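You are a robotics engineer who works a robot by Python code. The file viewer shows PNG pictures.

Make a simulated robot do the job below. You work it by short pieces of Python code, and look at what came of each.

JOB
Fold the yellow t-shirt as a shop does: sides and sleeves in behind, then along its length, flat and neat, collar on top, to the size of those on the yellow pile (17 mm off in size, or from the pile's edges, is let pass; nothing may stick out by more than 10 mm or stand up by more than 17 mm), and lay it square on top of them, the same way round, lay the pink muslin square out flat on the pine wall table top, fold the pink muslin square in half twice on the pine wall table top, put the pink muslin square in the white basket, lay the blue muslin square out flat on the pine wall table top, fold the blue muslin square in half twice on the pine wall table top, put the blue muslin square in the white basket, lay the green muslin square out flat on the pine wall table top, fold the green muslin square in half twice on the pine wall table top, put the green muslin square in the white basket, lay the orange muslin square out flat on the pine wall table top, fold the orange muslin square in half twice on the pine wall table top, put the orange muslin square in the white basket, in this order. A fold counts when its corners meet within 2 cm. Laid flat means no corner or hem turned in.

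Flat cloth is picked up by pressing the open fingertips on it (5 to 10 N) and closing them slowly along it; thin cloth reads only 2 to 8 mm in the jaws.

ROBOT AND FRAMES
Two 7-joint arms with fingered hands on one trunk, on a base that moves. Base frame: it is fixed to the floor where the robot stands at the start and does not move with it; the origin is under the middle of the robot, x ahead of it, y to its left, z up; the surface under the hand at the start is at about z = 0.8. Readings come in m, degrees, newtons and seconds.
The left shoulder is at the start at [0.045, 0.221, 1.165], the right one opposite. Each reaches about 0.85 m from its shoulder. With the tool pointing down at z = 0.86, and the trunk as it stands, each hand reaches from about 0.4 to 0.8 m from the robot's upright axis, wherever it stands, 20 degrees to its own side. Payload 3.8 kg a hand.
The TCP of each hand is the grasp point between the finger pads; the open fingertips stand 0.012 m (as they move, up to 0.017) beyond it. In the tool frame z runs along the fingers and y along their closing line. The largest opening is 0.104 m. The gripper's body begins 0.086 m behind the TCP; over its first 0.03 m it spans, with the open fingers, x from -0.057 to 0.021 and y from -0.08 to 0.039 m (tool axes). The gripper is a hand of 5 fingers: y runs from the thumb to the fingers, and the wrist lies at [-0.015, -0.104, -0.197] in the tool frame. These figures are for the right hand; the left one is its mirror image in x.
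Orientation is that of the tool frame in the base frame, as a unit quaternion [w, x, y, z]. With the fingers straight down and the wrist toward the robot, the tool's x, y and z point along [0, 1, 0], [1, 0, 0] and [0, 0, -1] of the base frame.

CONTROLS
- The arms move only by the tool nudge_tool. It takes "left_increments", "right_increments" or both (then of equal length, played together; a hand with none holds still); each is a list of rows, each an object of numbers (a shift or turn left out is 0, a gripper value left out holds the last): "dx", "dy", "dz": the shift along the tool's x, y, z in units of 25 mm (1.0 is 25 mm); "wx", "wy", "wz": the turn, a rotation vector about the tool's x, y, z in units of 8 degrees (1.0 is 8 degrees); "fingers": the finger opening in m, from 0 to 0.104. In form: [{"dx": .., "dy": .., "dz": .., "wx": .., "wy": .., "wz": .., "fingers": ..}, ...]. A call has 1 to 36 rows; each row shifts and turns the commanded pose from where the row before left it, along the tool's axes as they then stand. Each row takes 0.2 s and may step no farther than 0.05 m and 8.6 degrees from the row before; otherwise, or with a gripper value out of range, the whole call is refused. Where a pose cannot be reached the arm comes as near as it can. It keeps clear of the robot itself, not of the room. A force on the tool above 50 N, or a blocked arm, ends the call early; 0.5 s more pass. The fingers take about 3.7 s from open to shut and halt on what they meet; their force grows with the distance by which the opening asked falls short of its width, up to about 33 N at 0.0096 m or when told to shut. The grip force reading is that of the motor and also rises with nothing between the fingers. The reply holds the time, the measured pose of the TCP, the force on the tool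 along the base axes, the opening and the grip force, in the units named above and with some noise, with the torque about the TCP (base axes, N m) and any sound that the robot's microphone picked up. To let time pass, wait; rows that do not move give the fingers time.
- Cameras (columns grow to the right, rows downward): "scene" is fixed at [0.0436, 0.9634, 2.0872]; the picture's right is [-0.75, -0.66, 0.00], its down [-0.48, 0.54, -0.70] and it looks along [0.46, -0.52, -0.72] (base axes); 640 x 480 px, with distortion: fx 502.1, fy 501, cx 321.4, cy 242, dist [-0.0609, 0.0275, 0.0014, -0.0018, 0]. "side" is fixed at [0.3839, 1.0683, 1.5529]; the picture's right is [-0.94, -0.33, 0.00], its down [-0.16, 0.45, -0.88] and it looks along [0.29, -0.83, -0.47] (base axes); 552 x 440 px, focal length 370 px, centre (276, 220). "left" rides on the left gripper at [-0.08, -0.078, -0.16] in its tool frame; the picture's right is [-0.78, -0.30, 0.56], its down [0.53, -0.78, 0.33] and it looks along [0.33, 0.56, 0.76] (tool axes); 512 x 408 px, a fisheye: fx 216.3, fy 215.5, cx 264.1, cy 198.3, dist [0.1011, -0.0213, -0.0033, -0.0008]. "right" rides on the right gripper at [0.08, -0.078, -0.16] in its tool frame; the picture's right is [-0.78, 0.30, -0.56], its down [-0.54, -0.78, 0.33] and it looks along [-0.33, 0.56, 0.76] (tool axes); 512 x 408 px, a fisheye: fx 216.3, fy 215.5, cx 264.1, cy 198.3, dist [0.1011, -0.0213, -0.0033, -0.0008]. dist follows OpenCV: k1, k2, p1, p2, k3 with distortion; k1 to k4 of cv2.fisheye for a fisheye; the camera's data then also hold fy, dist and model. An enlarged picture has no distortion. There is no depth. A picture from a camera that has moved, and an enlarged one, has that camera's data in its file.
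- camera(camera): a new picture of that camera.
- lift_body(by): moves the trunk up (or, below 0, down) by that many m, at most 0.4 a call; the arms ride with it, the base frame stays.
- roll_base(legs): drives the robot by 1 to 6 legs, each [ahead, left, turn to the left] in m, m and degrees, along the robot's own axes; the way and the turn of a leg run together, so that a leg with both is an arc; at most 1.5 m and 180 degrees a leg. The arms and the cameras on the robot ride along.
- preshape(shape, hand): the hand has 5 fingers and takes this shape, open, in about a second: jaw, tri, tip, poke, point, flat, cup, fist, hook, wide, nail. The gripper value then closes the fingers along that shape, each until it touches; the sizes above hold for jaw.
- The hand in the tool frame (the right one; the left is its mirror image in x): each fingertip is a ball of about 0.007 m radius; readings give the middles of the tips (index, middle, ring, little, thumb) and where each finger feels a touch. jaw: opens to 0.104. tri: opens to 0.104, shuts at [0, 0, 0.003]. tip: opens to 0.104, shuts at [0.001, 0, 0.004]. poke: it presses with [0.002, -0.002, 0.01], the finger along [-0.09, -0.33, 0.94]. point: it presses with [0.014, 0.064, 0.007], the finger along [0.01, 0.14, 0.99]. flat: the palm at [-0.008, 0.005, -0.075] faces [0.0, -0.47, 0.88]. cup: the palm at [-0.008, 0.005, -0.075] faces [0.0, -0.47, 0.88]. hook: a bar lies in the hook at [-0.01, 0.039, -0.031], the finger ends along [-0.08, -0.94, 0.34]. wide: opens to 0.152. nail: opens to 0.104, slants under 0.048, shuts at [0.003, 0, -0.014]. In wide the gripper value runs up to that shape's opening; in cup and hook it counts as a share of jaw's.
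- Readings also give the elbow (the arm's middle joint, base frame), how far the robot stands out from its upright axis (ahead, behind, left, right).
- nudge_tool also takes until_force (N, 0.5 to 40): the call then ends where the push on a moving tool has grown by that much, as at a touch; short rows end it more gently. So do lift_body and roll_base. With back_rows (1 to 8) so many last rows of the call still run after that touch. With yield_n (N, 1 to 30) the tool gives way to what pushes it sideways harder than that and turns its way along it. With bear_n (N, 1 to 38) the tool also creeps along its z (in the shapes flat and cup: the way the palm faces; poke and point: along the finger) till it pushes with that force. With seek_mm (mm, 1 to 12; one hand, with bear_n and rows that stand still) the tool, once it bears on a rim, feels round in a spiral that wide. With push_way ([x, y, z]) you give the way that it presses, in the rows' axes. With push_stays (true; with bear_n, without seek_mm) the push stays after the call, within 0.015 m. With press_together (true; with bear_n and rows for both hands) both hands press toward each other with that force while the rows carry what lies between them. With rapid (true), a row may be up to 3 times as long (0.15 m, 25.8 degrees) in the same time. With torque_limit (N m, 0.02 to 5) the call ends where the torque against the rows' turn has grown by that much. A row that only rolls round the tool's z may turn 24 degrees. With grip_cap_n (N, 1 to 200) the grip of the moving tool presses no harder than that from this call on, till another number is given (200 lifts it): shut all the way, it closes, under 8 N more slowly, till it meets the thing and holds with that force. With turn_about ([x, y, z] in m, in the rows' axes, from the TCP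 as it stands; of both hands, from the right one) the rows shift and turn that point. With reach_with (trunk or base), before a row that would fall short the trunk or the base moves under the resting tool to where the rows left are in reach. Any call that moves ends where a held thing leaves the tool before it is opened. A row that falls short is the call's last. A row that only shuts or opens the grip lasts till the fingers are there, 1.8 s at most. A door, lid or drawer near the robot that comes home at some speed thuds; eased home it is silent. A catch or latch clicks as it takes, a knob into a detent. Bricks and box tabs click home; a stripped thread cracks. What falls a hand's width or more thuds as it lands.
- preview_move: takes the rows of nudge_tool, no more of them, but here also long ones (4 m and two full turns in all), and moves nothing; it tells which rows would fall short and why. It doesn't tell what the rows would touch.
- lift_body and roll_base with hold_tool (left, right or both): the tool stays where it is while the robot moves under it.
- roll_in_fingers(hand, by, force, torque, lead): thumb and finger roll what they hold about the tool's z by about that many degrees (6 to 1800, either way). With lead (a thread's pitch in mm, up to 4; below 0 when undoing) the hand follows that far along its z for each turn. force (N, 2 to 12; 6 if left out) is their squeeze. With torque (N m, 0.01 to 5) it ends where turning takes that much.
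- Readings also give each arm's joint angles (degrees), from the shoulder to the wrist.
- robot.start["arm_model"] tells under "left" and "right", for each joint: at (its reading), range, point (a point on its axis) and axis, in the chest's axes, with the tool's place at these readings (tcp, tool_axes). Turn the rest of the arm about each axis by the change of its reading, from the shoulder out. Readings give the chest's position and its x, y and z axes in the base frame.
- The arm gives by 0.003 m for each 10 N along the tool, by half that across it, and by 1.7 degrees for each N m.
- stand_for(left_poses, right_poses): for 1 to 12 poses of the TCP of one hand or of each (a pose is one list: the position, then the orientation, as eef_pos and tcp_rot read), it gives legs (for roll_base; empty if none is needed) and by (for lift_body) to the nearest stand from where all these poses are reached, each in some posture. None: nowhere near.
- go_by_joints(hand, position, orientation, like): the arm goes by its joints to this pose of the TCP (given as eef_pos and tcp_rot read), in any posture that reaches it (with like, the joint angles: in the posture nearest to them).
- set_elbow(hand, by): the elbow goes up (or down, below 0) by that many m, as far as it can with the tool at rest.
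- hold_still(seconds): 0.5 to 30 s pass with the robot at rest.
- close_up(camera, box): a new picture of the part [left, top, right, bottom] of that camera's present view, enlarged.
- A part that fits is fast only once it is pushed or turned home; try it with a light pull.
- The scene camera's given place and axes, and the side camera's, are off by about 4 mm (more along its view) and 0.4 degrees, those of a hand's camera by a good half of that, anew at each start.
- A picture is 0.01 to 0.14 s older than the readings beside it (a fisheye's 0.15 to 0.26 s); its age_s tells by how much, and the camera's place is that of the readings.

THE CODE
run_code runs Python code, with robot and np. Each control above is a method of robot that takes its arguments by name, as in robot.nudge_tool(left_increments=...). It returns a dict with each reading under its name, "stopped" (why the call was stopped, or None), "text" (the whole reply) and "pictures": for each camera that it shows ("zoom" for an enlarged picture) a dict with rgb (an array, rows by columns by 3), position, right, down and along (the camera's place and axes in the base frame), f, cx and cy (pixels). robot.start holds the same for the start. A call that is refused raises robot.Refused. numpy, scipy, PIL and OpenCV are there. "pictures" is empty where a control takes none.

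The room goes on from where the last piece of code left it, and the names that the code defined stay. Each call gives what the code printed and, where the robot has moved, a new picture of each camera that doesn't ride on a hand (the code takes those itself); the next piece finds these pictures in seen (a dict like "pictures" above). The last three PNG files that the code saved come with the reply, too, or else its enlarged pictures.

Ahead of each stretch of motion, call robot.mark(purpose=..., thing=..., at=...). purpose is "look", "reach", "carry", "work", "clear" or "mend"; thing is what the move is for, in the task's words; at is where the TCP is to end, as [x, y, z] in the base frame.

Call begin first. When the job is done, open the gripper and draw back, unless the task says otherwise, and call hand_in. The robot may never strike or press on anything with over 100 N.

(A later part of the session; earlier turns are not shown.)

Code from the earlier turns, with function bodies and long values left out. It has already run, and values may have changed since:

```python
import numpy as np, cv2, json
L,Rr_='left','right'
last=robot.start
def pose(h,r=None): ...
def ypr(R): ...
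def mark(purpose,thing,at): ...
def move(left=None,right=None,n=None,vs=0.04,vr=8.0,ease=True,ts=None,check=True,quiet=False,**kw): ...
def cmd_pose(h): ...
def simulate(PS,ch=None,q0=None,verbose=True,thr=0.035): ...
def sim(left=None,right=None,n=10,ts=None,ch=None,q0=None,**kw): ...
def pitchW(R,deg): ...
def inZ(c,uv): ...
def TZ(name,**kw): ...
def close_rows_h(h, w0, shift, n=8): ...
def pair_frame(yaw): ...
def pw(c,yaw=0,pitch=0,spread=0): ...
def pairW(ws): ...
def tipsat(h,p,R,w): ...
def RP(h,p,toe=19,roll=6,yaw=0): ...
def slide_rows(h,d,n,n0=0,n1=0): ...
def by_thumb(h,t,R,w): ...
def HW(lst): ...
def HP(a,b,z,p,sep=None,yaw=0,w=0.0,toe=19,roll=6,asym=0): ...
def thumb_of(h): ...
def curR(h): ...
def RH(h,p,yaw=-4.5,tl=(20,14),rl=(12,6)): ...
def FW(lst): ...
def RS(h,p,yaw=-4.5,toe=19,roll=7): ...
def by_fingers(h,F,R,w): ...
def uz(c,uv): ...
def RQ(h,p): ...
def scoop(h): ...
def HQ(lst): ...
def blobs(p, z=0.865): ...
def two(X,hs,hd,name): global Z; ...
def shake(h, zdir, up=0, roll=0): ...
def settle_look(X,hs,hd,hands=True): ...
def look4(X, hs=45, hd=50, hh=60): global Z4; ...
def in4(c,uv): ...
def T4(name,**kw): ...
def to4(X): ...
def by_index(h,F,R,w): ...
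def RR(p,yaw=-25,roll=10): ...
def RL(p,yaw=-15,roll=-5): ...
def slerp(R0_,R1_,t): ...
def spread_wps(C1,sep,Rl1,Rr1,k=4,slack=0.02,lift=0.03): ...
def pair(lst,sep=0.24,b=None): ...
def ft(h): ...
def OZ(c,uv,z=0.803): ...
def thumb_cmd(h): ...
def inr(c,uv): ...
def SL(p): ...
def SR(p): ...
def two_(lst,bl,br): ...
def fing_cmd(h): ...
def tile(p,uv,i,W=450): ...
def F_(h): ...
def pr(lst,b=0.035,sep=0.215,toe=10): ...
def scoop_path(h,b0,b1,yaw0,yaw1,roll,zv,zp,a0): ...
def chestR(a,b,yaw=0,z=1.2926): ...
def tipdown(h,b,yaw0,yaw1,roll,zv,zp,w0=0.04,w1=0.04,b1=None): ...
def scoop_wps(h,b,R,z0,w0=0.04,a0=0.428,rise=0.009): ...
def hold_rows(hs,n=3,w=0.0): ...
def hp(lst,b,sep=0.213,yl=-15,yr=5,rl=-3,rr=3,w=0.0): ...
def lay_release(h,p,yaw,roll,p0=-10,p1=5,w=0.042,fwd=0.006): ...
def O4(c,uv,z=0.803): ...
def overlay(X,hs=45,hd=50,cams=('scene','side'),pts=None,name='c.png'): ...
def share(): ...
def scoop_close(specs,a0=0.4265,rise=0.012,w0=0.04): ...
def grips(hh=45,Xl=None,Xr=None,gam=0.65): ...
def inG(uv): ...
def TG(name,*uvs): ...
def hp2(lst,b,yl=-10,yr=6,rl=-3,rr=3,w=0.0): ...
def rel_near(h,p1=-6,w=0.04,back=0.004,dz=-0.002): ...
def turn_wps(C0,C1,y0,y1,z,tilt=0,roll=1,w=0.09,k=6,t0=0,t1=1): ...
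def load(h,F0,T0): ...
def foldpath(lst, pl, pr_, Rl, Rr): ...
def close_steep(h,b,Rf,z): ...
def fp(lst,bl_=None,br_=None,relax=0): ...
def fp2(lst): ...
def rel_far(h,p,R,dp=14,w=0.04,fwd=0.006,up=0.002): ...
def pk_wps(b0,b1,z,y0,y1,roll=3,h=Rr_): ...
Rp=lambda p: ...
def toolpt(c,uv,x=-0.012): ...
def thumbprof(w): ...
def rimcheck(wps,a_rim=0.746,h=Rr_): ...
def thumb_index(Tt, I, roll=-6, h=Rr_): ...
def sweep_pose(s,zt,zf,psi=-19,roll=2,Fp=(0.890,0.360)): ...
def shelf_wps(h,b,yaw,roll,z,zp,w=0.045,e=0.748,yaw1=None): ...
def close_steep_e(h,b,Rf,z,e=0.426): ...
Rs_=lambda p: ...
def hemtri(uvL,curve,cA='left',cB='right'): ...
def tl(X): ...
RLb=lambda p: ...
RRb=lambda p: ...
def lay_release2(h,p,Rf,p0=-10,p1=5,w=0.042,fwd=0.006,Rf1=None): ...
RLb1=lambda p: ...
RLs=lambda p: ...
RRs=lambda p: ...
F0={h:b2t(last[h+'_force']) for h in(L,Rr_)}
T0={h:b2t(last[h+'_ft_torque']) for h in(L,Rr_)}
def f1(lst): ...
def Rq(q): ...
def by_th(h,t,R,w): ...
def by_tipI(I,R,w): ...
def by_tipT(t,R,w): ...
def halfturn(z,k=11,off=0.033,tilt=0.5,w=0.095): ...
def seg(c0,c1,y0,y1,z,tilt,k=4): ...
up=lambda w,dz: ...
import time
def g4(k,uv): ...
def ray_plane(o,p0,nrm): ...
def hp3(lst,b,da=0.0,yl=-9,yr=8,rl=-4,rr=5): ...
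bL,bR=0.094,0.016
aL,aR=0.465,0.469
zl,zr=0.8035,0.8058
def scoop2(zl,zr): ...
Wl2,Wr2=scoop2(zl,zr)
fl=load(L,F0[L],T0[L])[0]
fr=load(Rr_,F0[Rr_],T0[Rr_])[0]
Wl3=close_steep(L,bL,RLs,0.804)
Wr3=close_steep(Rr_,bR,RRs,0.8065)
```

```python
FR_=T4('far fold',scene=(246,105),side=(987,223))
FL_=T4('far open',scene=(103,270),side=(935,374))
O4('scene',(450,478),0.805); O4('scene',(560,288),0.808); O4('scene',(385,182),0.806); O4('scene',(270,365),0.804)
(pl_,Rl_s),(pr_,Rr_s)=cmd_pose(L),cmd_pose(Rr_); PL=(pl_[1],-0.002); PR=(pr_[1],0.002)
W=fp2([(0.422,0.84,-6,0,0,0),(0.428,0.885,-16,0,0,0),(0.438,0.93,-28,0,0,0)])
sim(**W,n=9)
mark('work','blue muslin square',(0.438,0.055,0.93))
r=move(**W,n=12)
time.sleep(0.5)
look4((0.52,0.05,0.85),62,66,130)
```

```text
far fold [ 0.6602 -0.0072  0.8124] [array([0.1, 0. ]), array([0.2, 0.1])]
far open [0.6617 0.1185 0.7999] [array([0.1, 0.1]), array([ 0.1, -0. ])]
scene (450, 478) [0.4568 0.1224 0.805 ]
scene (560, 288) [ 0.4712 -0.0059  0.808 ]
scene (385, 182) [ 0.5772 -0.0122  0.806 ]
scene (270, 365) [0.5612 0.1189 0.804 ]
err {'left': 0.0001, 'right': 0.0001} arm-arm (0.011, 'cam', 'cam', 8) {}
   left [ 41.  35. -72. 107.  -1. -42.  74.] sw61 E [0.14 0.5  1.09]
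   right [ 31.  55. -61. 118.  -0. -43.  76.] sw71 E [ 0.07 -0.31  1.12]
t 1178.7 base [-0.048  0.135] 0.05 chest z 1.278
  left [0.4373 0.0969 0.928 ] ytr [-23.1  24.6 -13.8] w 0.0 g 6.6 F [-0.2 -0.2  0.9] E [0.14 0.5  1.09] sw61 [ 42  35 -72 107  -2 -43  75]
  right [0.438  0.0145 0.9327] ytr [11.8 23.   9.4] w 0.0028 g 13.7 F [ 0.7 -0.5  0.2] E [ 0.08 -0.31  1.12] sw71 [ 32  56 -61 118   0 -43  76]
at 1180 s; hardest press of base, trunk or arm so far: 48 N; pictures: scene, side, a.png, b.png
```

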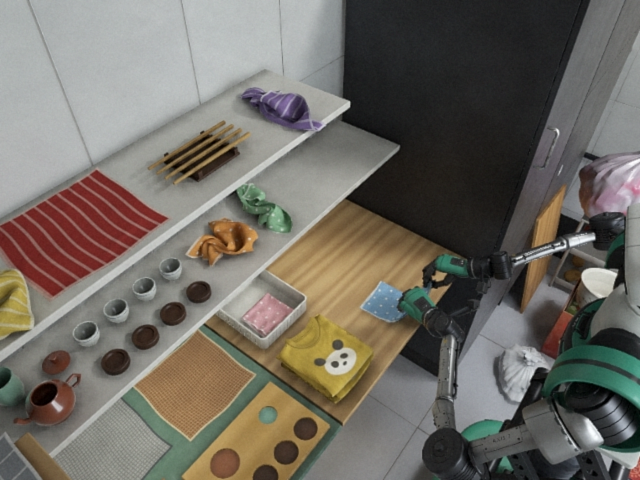

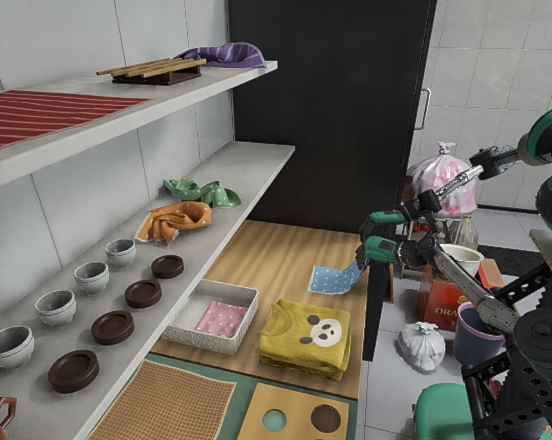

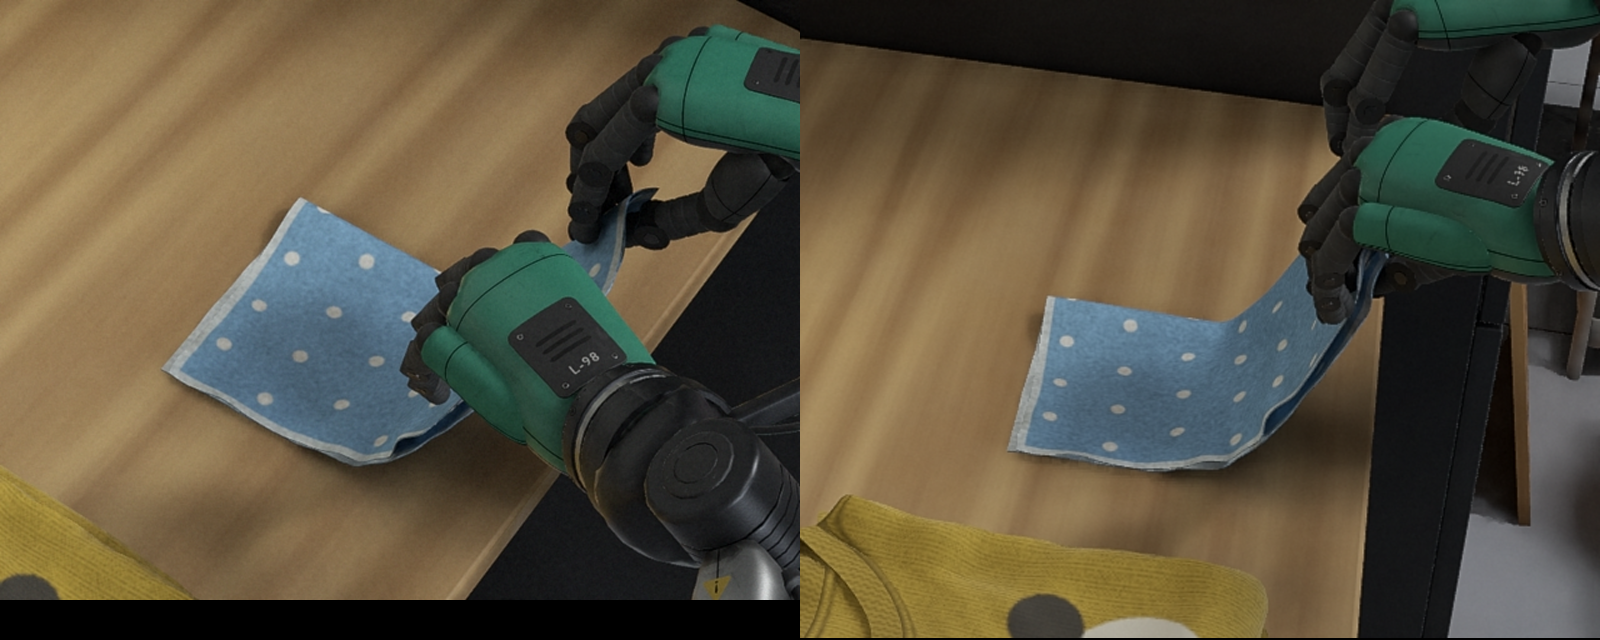

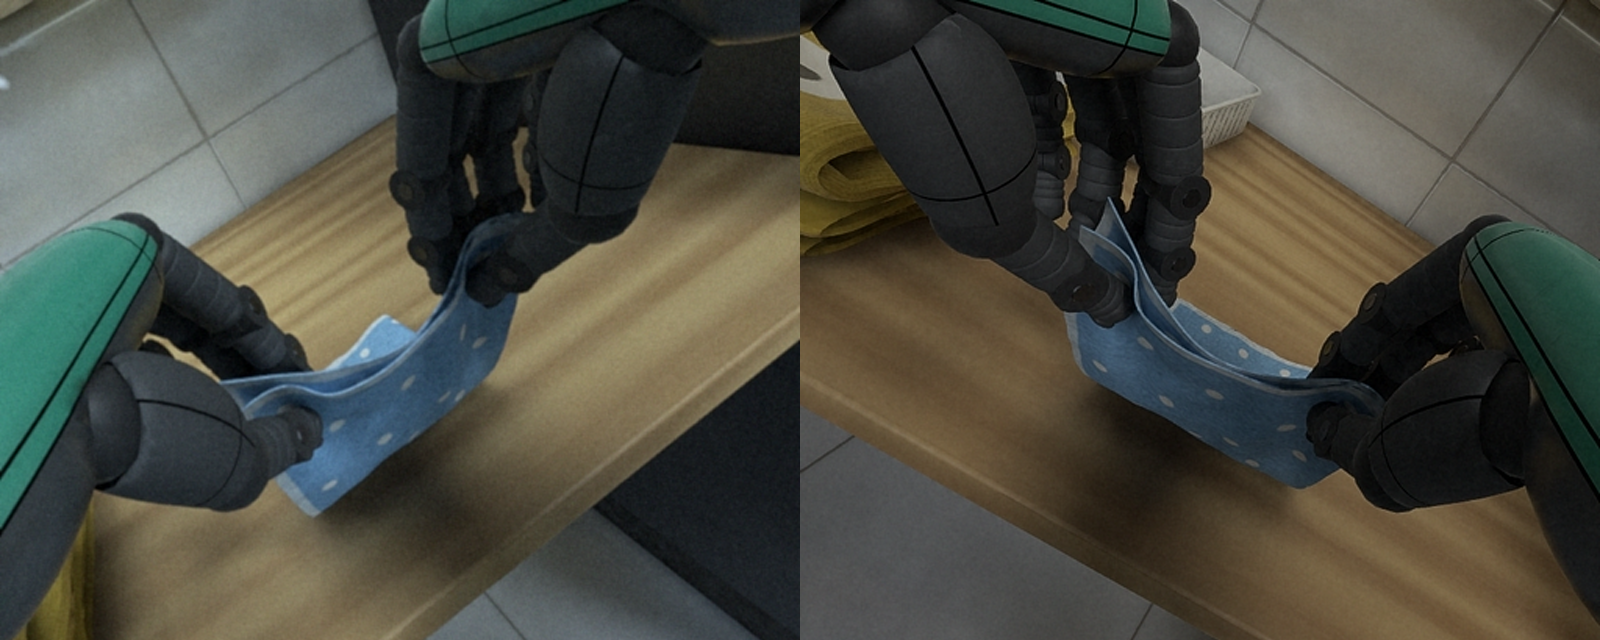

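```python
FR_=T4('far fold',scene=(301,198),side=(1047,296))
FL_=T4('far open',scene=(162,371),side=(1008,451))
for nm,s_,d_ in (('d1',(223,344),(1050,416)),('d2',(265,399),(1109,446)),('d3',(299,356),(1118,409)),('d4',(291,258),(1067,342)),('d5',(367,262),(1130,326))): T4(nm,scene=s_,side=d_)
grips(45)
print(last['left_fingertips'],last['right_fingertips']); print([ (k,last[k]) for k in last if 'touch' in k])
```

```text
far fold [ 0.6103 -0.0076  0.8099] [array([-0.2, -0.3]), array([0.4, 0.3])]
far open [0.6078 0.122  0.8013] [array([-0.1, -0.2]), array([0.4, 0.2])]
d1 [0.5913 0.0925 0.8052] [array([0.2, 0.2]), array([ 0.1, -0. ])]
d2 [0.5576 0.106  0.8025] [array([-0.1, -0.4]), array([0.4, 0.3])]
d3 [0.5579 0.0741 0.8028] [array([0.3, 0.4]), array([-0.1, -0.2])]
d4 [0.5936 0.0266 0.806 ] [array([0.4, 0.7]), array([-0.3, -0.3])]
d5 [0.5612 0.0066 0.8085] [array([-0. , -0.1]), array([0.3, 0.2])]
[[-0.0061, 0.007, 0.0034], [0.0109, 0.0064, 0.0036], [0.0276, -0.0001, 0.0003], [0.0439, 0.0018, -0.0119], [-0.0003, -0.0062, 0.0018]] [[0.0072, 0.0077, 0.0041], [-0.0102, 0.0057, 0.0031], [-0.027, 0.0028, 0.0007], [-0.0431, 0.0058, -0.0122], [0.0002, -0.0042, 0.0012]]
[]
at 1180 s; hardest press of base, trunk or arm so far: 48 N; pictures: c.png
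```

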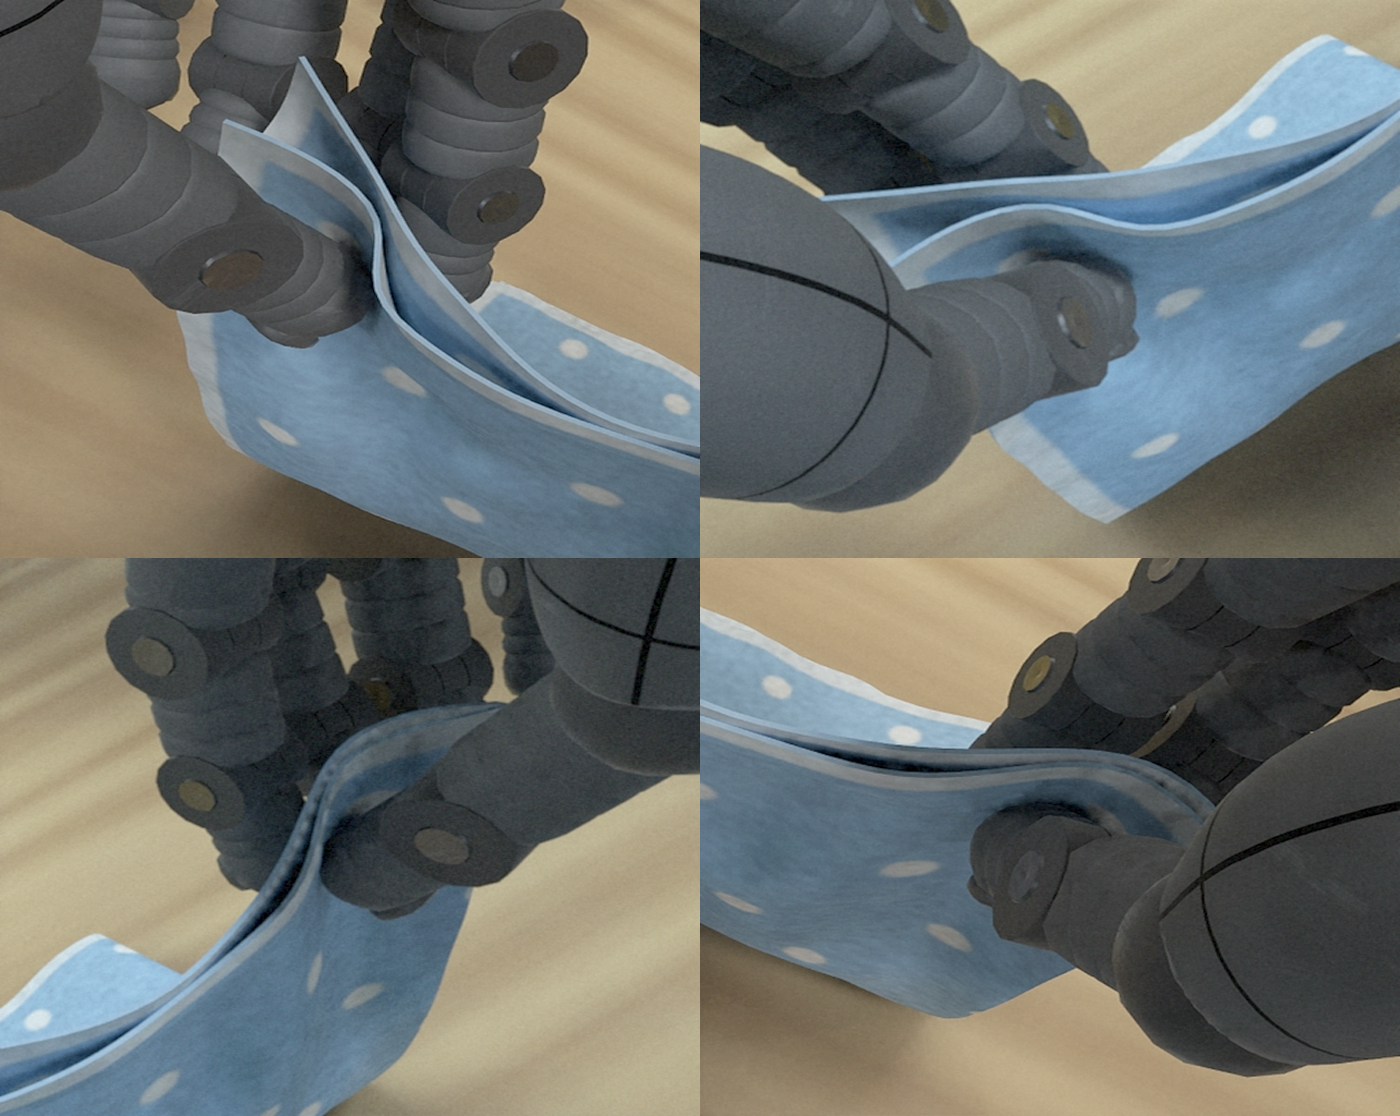

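```python
lst=[(0.47,0.925,-34,0,0,0.0005),(0.505,0.911,-41,0,0,0.001),(0.54,0.888,-48,0,0,0.001),((0.565,0.568),0.862,-53,0,0,0.001)]
W=fp2(lst); s5=sim(**W,n=12)
Wf=fp2([((0.579,0.582),0.834,-56,0,0,0.001)]); s6=sim(**Wf,n=4,q0=s5[3])
print(ypr(Wf['left'][0][1]),ypr(Wf['right'][0][1]))
Wrel={h:rel_far(h,Wf[h][0][0],Wf[h][0][1]) for h in Wf}
s7=sim(**Wrel,n=6,q0=s6[3])
for h in Wrel:
    for w in [Wf[h][0]]+Wrel[h]: print(h,tipsat(h,*w).tolist())
```

```text
err {'left': 0.0001, 'right': 0} arm-arm (0.01, 'cam', 'cam', 0) {}
   left [ 63.  12. -81.  49.  72. -32.  27.] sw75 E [0.23 0.38 1.14]
   right [ 58.  30. -71.  65.  57. -42.  34.] sw72 E [ 0.2  -0.21  1.14]
err {'left': 0.0001, 'right': 0} arm-arm (0.011, 'cam', 'cam', 3) {}
   left [ 62.  -2. -73.  22.  86. -33.   2.] sw67 E [0.23 0.32 1.14]
   right [ 59.  22. -70.  50.  64. -41.  24.] sw70 E [ 0.21 -0.17  1.13]
[-14.1353  -3.6098 -23.2752] [ 5.6569 -5.5768 14.0219]
err {'left': 0, 'right': 0} arm-arm (0.003, 'cam', 'cam', 5) {}
   left [ 61.   3. -79.  32.  77. -19.  11.] sw71 E [0.22 0.34 1.13]
   right [ 56.  24. -71.  55.  48. -28.  35.] sw71 E [ 0.2  -0.18  1.12]
left [[0.584, 0.09, 0.83], [0.588, 0.105, 0.824], [0.593, 0.121, 0.82], [0.598, 0.14, 0.828], [0.571, 0.1, 0.831]]
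left [[0.597, 0.086, 0.832], [0.602, 0.101, 0.825], [0.607, 0.117, 0.823], [0.611, 0.136, 0.831], [0.571, 0.1, 0.831]]
left [[0.615, 0.082, 0.837], [0.62, 0.097, 0.831], [0.626, 0.113, 0.829], [0.629, 0.132, 0.837], [0.574, 0.1, 0.831]]
left [[0.627, 0.079, 0.842], [0.633, 0.094, 0.837], [0.639, 0.11, 0.835], [0.641, 0.129, 0.844], [0.577, 0.1, 0.833]]
right [[0.588, 0.023, 0.833], [0.589, 0.006, 0.829], [0.593, -0.011, 0.828], [0.595, -0.029, 0.839], [0.574, 0.015, 0.835]]
right [[0.602, 0.024, 0.834], [0.604, 0.008, 0.83], [0.607, -0.009, 0.83], [0.608, -0.027, 0.841], [0.574, 0.015, 0.835]]
right [[0.621, 0.026, 0.839], [0.623, 0.01, 0.835], [0.626, -0.007, 0.835], [0.626, -0.025, 0.846], [0.577, 0.015, 0.835]]
right [[0.633, 0.028, 0.844], [0.636, 0.011, 0.841], [0.639, -0.006, 0.841], [0.638, -0.024, 0.852], [0.58, 0.015, 0.837]]
at 1180 s; hardest press of base, trunk or arm so far: 48 N; pictures: none, as the robot has not moved
```

```python
mark('work','blue muslin square',(0.58,0.056,0.834))
W=fp2(lst+[((0.574,0.577),0.842,-55,0,0,0.001)])
r=move(**W,n=17)
time.sleep(0.5)
look4((0.56,0.055,0.82),42,45,120)
```

```text
t 1184.0 base [-0.048  0.135] 0.05 chest z 1.279
  left [0.5749 0.0977 0.8402] ytr [-14.9  -2.6 -23.2] w 0.0 g 5.6 F [ 0.6 -0.5  0.6] E [0.23 0.34 1.14] sw69 [ 62   3 -76  33  81 -33  11]
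  right [0.5777 0.0148 0.8426] ytr [ 5.8 -4.5 13.9] w 0.0 g 14.4 F [ 0.4 -0.2  0.3] E [ 0.21 -0.18  1.13] sw71 [ 58  24 -71  55  61 -41  27]
at 1184 s; hardest press of base, trunk or arm so far: 48 N; pictures: scene, side, a.png, b.png
```

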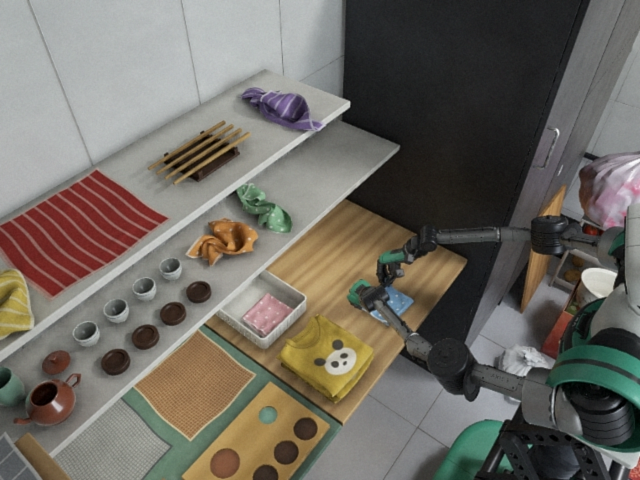

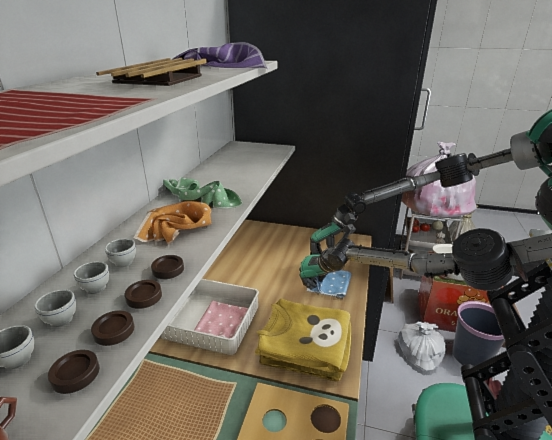

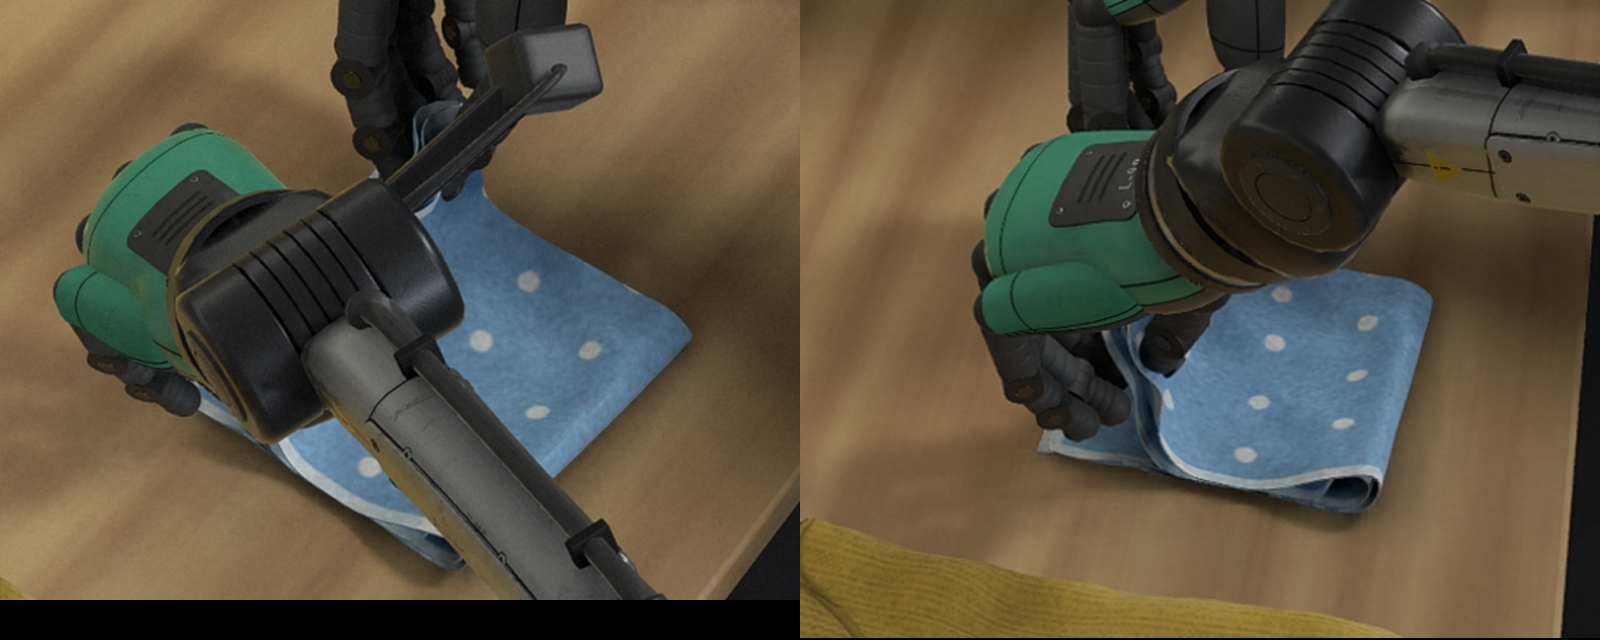

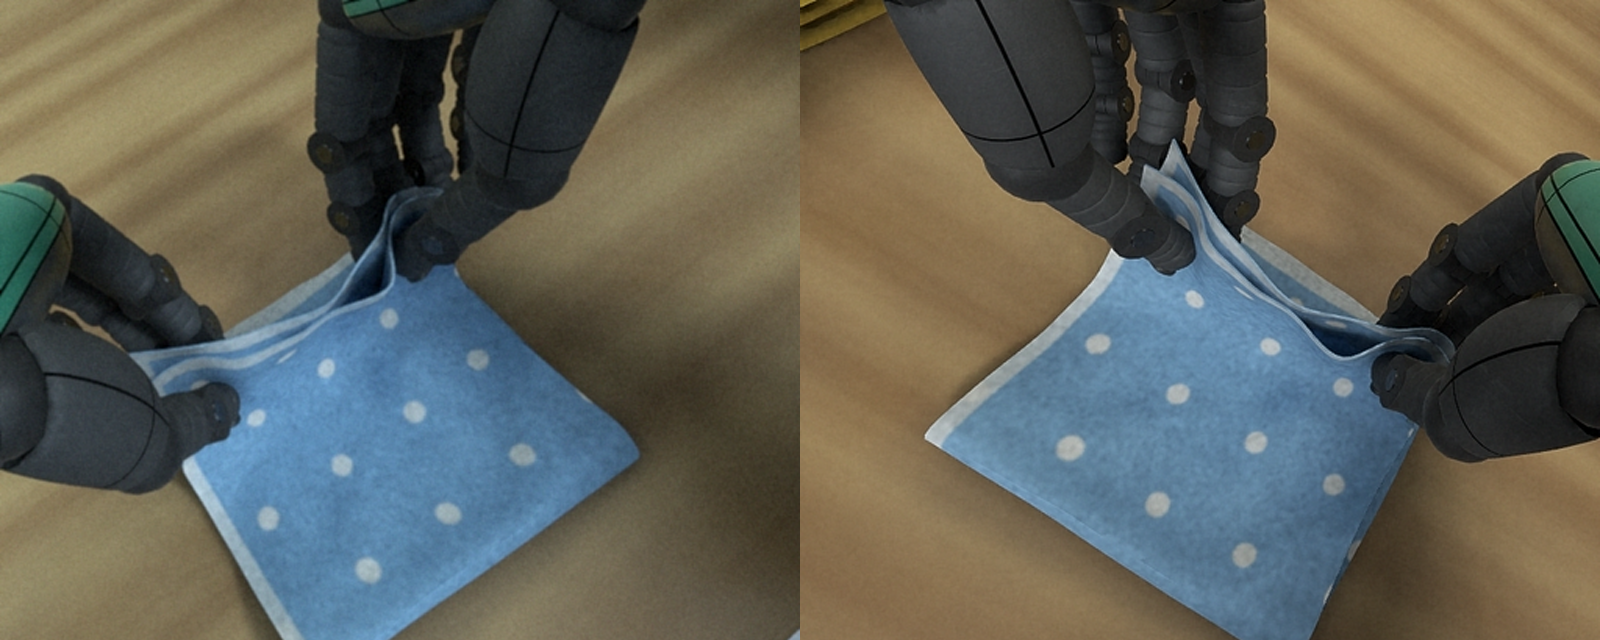

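```python
for nm,kw in (('r3a',dict(side=(1245,455),left=(268,518),right=(1098,343),scene=(369,467))),('r3b',dict(side=(1259,402),left=(342,464),right=(1178,393))),('r3c',dict(side=(1274,343),left=(414,412),right=(1256,442),scene=(481,341))),('r3d',dict(side=(1282,295),left=(478,359),right=(1333,484),scene=(528,281))),
              ('r4a',dict(side=(1343,423),left=(369,570),right=(1070,448))),('r4c',dict(side=(1367,323),left=(522,455),right=(1245,554),scene=(591,350)))):
    T4(nm,**kw)
O4('side',(1037,451),0.802); O4('side',(1043,432),0.807); O4('right',(1243,230),0.806); O4('left',(352,252),0.808)
T4('fold R',scene=(692,336),side=(1433,297),left=(640,457)); T4('fold L',side=(1383,478),right=(925,436))
```

```text
r3a [0.5374 0.109  0.8059] [array([2.1, 0. ]), array([-3.5, -0.6]), array([2.3, 0.1]), array([2.6, 1. ])]
r3b [0.5364 0.0759 0.8043] [array([ 2.6, -0. ]), array([-3. , -0.3]), array([1.8, 0.7])]
r3c [0.5355 0.043  0.8068] [array([2.3, 0. ]), array([-3.2, -1.4]), array([ 1.1, -0.1]), array([2. , 1.1])]
r3d [0.5367 0.0105 0.8054] [array([ 2. , -0.3]), array([-3.6, -1.1]), array([1. , 0.1]), array([2.3, 1.3])]
r4a [0.505  0.0918 0.8136] [array([ 3.1, -0.2]), array([-3. , -0.5]), array([2.2, 0. ])]
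r4c [0.5033 0.0267 0.8106] [array([ 2.4, -0.4]), array([-3. , -1.8]), array([ 0.4, -0.1]), array([1.1, 0.9])]
side (1037, 451) [0.6105 0.1215 0.802 ]
side (1043, 432) [0.6094 0.1167 0.807 ]
right (1243, 230) [0.6041 0.0956 0.806 ]
left (352, 252) [0.5997 0.014  0.808 ]
fold R [ 0.4813 -0.0038  0.8049] [array([ 1., -0.]), array([ 2.1, -0.3]), array([-3.2, -1.4])]
fold L [0.4894 0.1259 0.8193] [array([0.6, 0. ]), array([ 0.4, -0.5])]
at 1184 s; hardest press of base, trunk or arm so far: 48 N; pictures: none, as the robot has not moved
```

```python
lst=[(0.555,0.872,-50,0,0,0.001),(0.512,0.905,-42,0,0,0.001),(0.468,0.912,-36,0,0,0.001),(0.462,0.906,-36,0,0,0.001),(0.495,0.903,-41,0,0,0.001),(0.53,0.884,-48,0,0,0.001),((0.554,0.557),0.86,-53,0,0,0.001),((0.564,0.567),0.842,-55,0,0,0.001)]
W=fp2(lst); sim(**W,n=16)
mark('mend','blue muslin square',(0.566,0.056,0.842))
r=move(**W,n=24,ts=[0.13,0.28,0.42,0.48,0.61,0.75,0.89,1])
time.sleep(0.5)
look4((0.56,0.055,0.82),42,45,120)
```

```text
err {'left': 0.0002, 'right': 0.0001} arm-arm (0.011, 'cam', 'cam', 15) {}
   left [ 64.   8. -85.  41.  82. -30.  20.] sw79 E [0.23 0.37 1.14]
   right [ 58.  27. -74.  59.  61. -40.  31.] sw74 E [ 0.2  -0.2   1.13]
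t 1189.6 base [-0.048  0.135] 0.05 chest z 1.279
  left [0.5632 0.0977 0.8389] ytr [-14.3  -2.7 -23.2] w 0.0 g 6.3 F [ 0.6 -0.3  0.5] E [0.23 0.37 1.14] sw76 [ 63   8 -82  41  80 -31  20]
  right [0.5661 0.0152 0.8441] ytr [ 6.2 -4.8 13.8] w 0.0 g 14.4 F [ 0.3 -0.2  0.5] E [ 0.2  -0.2   1.13] sw73 [ 58  27 -72  59  60 -41  30]
at 1190 s; hardest press of base, trunk or arm so far: 48 N; pictures: scene, side, a.png, b.png
```

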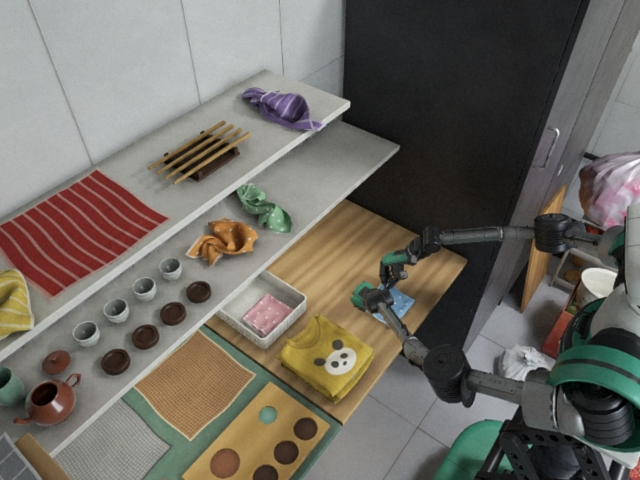

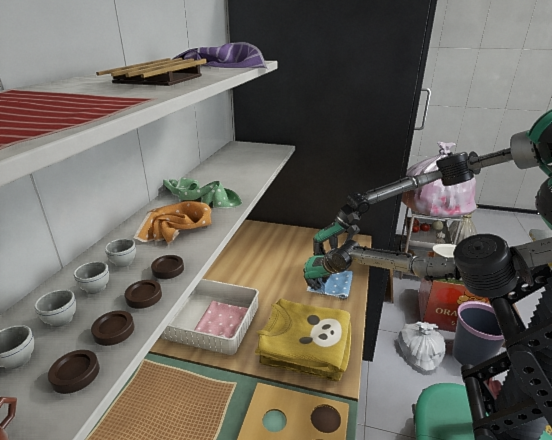

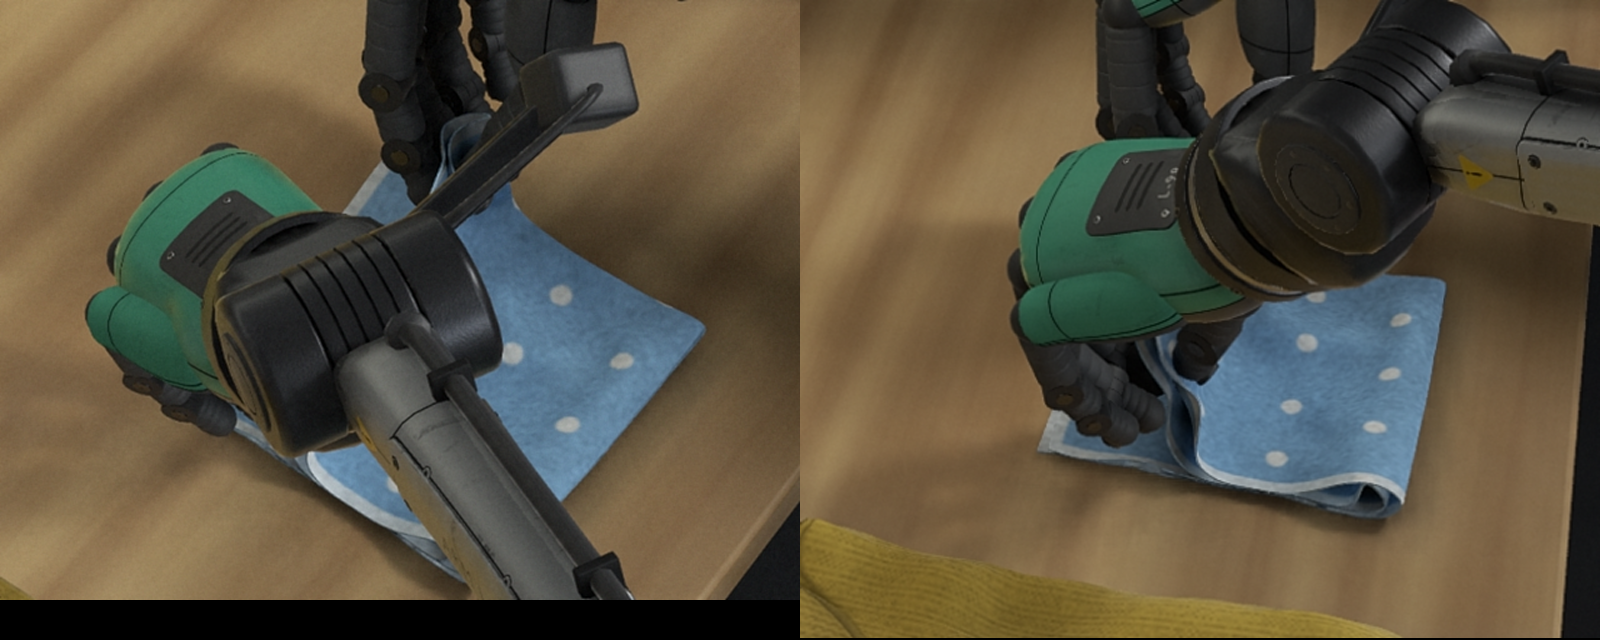

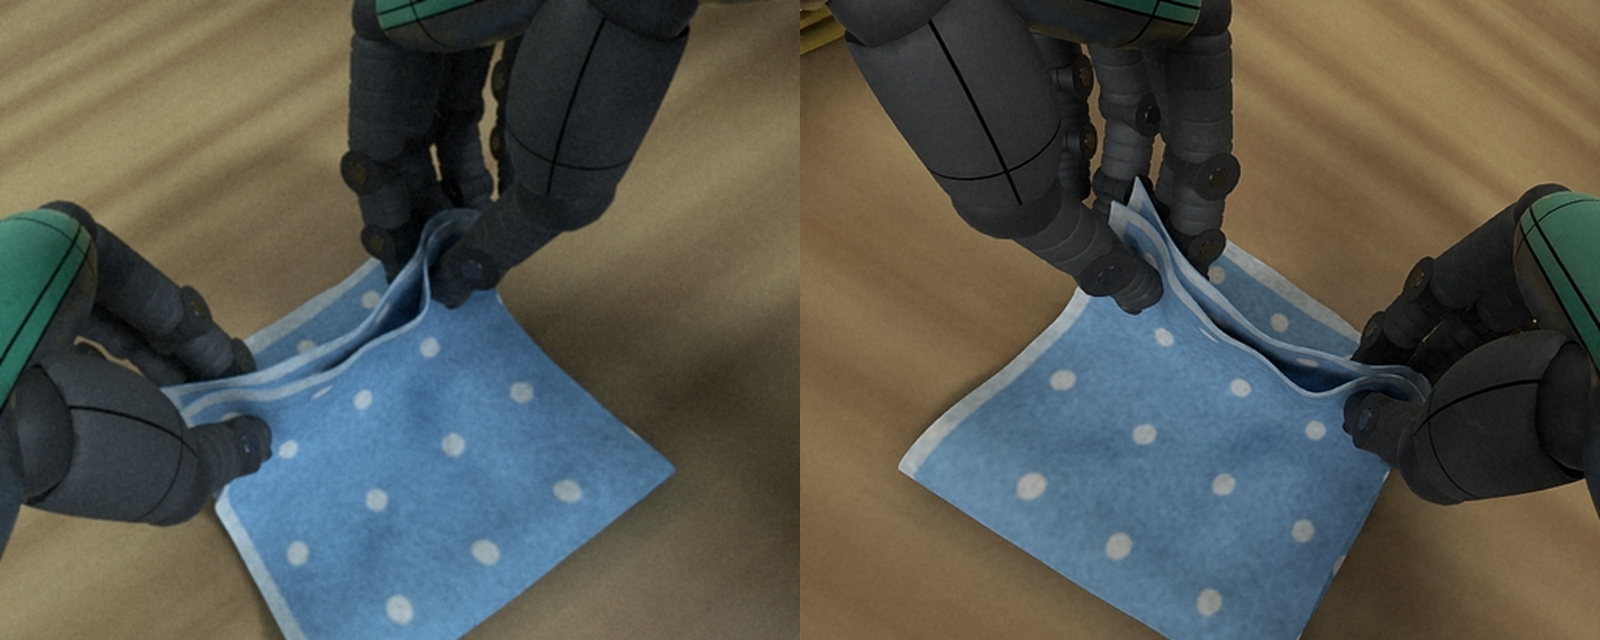

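```python
Wf=fp2([((0.568,0.571),0.835,-56,0,0,0.001)])
Wrel={h:[Wf[h][0]]+[(p+np.array([0,(1 if h==L else -1)*0.0015*(i+1),0]),R,w) for i,(p,R,w) in enumerate(rel_far(h,Wf[h][0][0],Wf[h][0][1],w=0.045))] for h in Wf}
sim(**Wrel,n=8)
mark('clear','blue muslin square',Wrel['left'][-1][0])
r=move(**Wrel,n=12,ease=False,ts=[0.2,0.5,0.8,1])
time.sleep(0.5)
look4((0.56,0.055,0.82),42,45,120)
```

```text
err {'left': 0.0002, 'right': 0} arm-arm (0.011, 'cam', 'cam', 0) {}
   left [ 62.   7. -85.  40.  71. -17.  23.] sw78 E [0.23 0.36 1.13]
   right [ 55.  27. -72.  59.  46. -28.  38.] sw72 E [ 0.19 -0.2   1.12]
t 1192.5 base [-0.048  0.135] 0.05 chest z 1.279
  left [0.5951 0.0973 0.8415] ytr [-19.5  10.9 -19.1] w 0.043 g 0.0 F [-0.  -0.3  0.5] E [0.23 0.36 1.14] sw80 [ 62   7 -87  40  72 -17  24]
  right [0.5984 0.0131 0.8446] ytr [ 8.7  8.5 12.1] w 0.0427 g 0.0 F [ 0.4 -0.2  0.4] E [ 0.19 -0.2   1.12] sw72 [ 55  27 -71  59  46 -29  37]
at 1193 s; hardest press of base, trunk or arm so far: 48 N; pictures: scene, side, a.png, b.png
```

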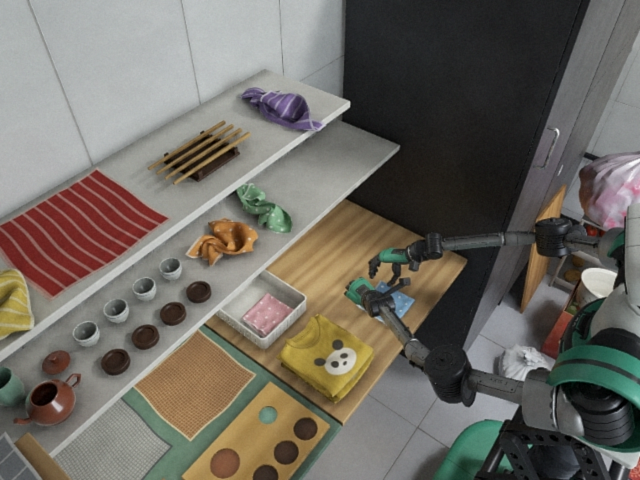

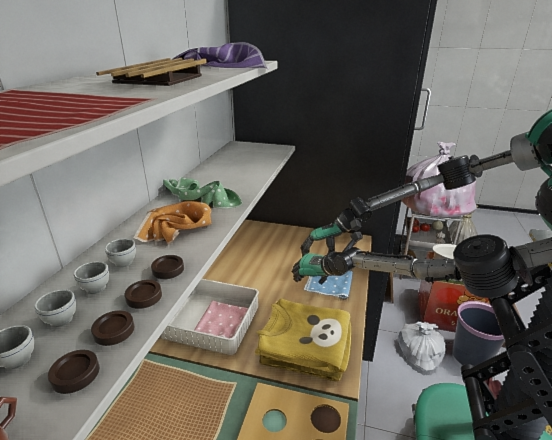

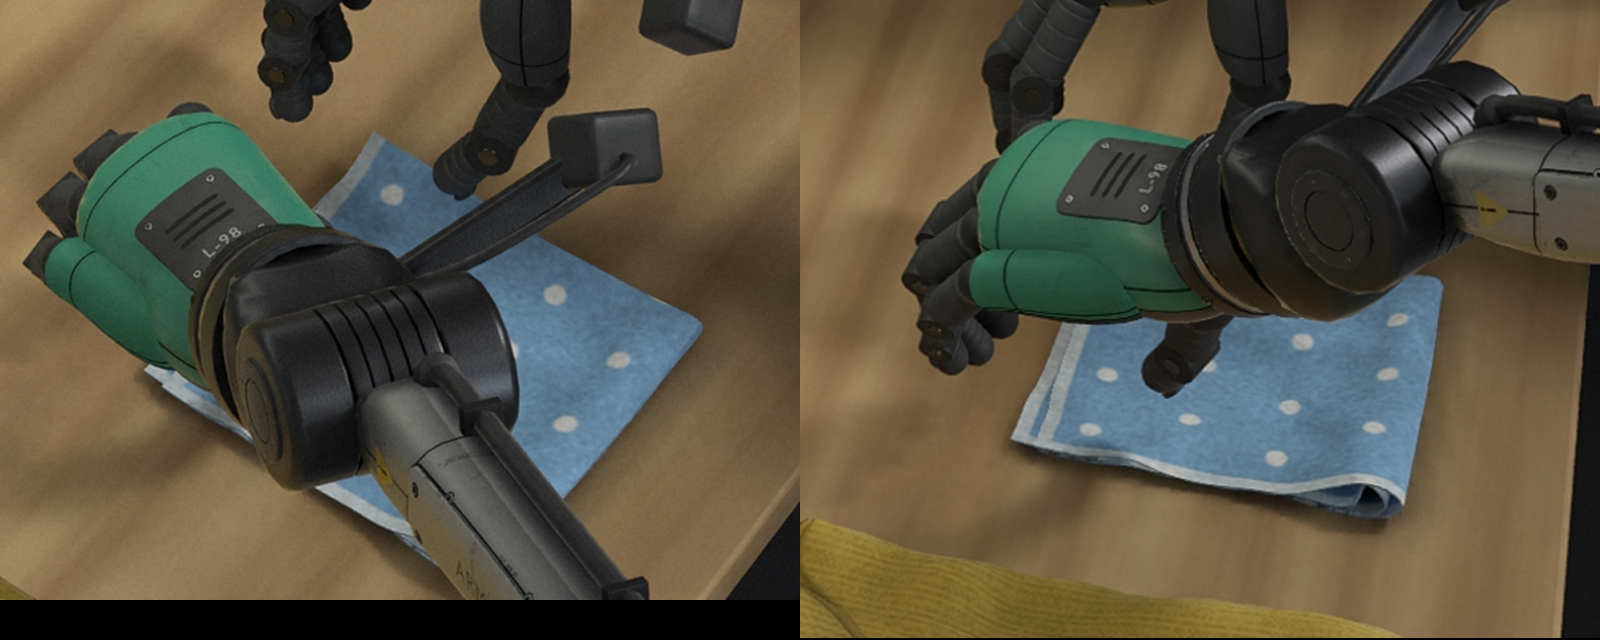

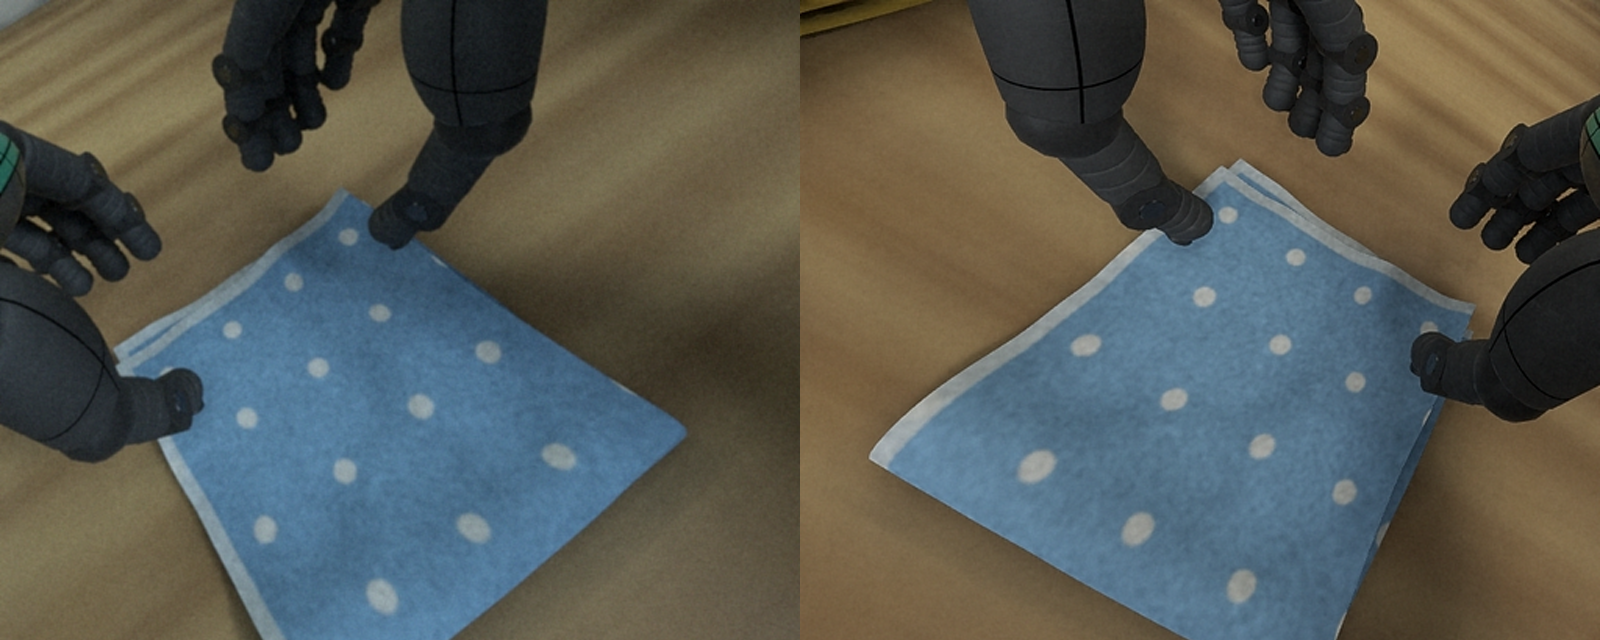

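```python
for nm,kw in (('L3',dict(side=(1011,439),right=(1241,159),scene=(145,370))),('L4',dict(side=(1029,443),right=(1225,167),scene=(160,385))),('foldR',dict(scene=(703,327),side=(1443,281),left=(688,432))),('foldL',dict(side=(1407,500),right=(869,458))),('farR',dict(scene=(375,131),left=(341,187),right=(1476,305)))): T4(nm,**kw)
look4((0.83,0.32,0.82),45,50,60)
```

```text
L3 [0.6191 0.122  0.8055] [array([1.7, 0.7]), array([ 1.9, -1.4]), array([0.6, 2. ])]
L4 [0.6116 0.1241 0.806 ] [array([2.9, 2.1]), array([ 2.6, -2.1]), array([0.7, 1.2])]
foldR [ 0.4784 -0.0045  0.812 ] [array([ 1.5, -0.9]), array([2. , 0.2]), array([-4.9, -1.2])]
foldL [0.4797 0.1267 0.8123] [array([2.2, 0.2]), array([ 3. , -2.6])]
farR [ 0.6086 -0.0034  0.8187] [array([2.7, 2.2]), array([-2.7, -0.3]), array([1.4, 0.8])]
at 1193 s; hardest press of base, trunk or arm so far: 48 N; pictures: a.png, b.png
```

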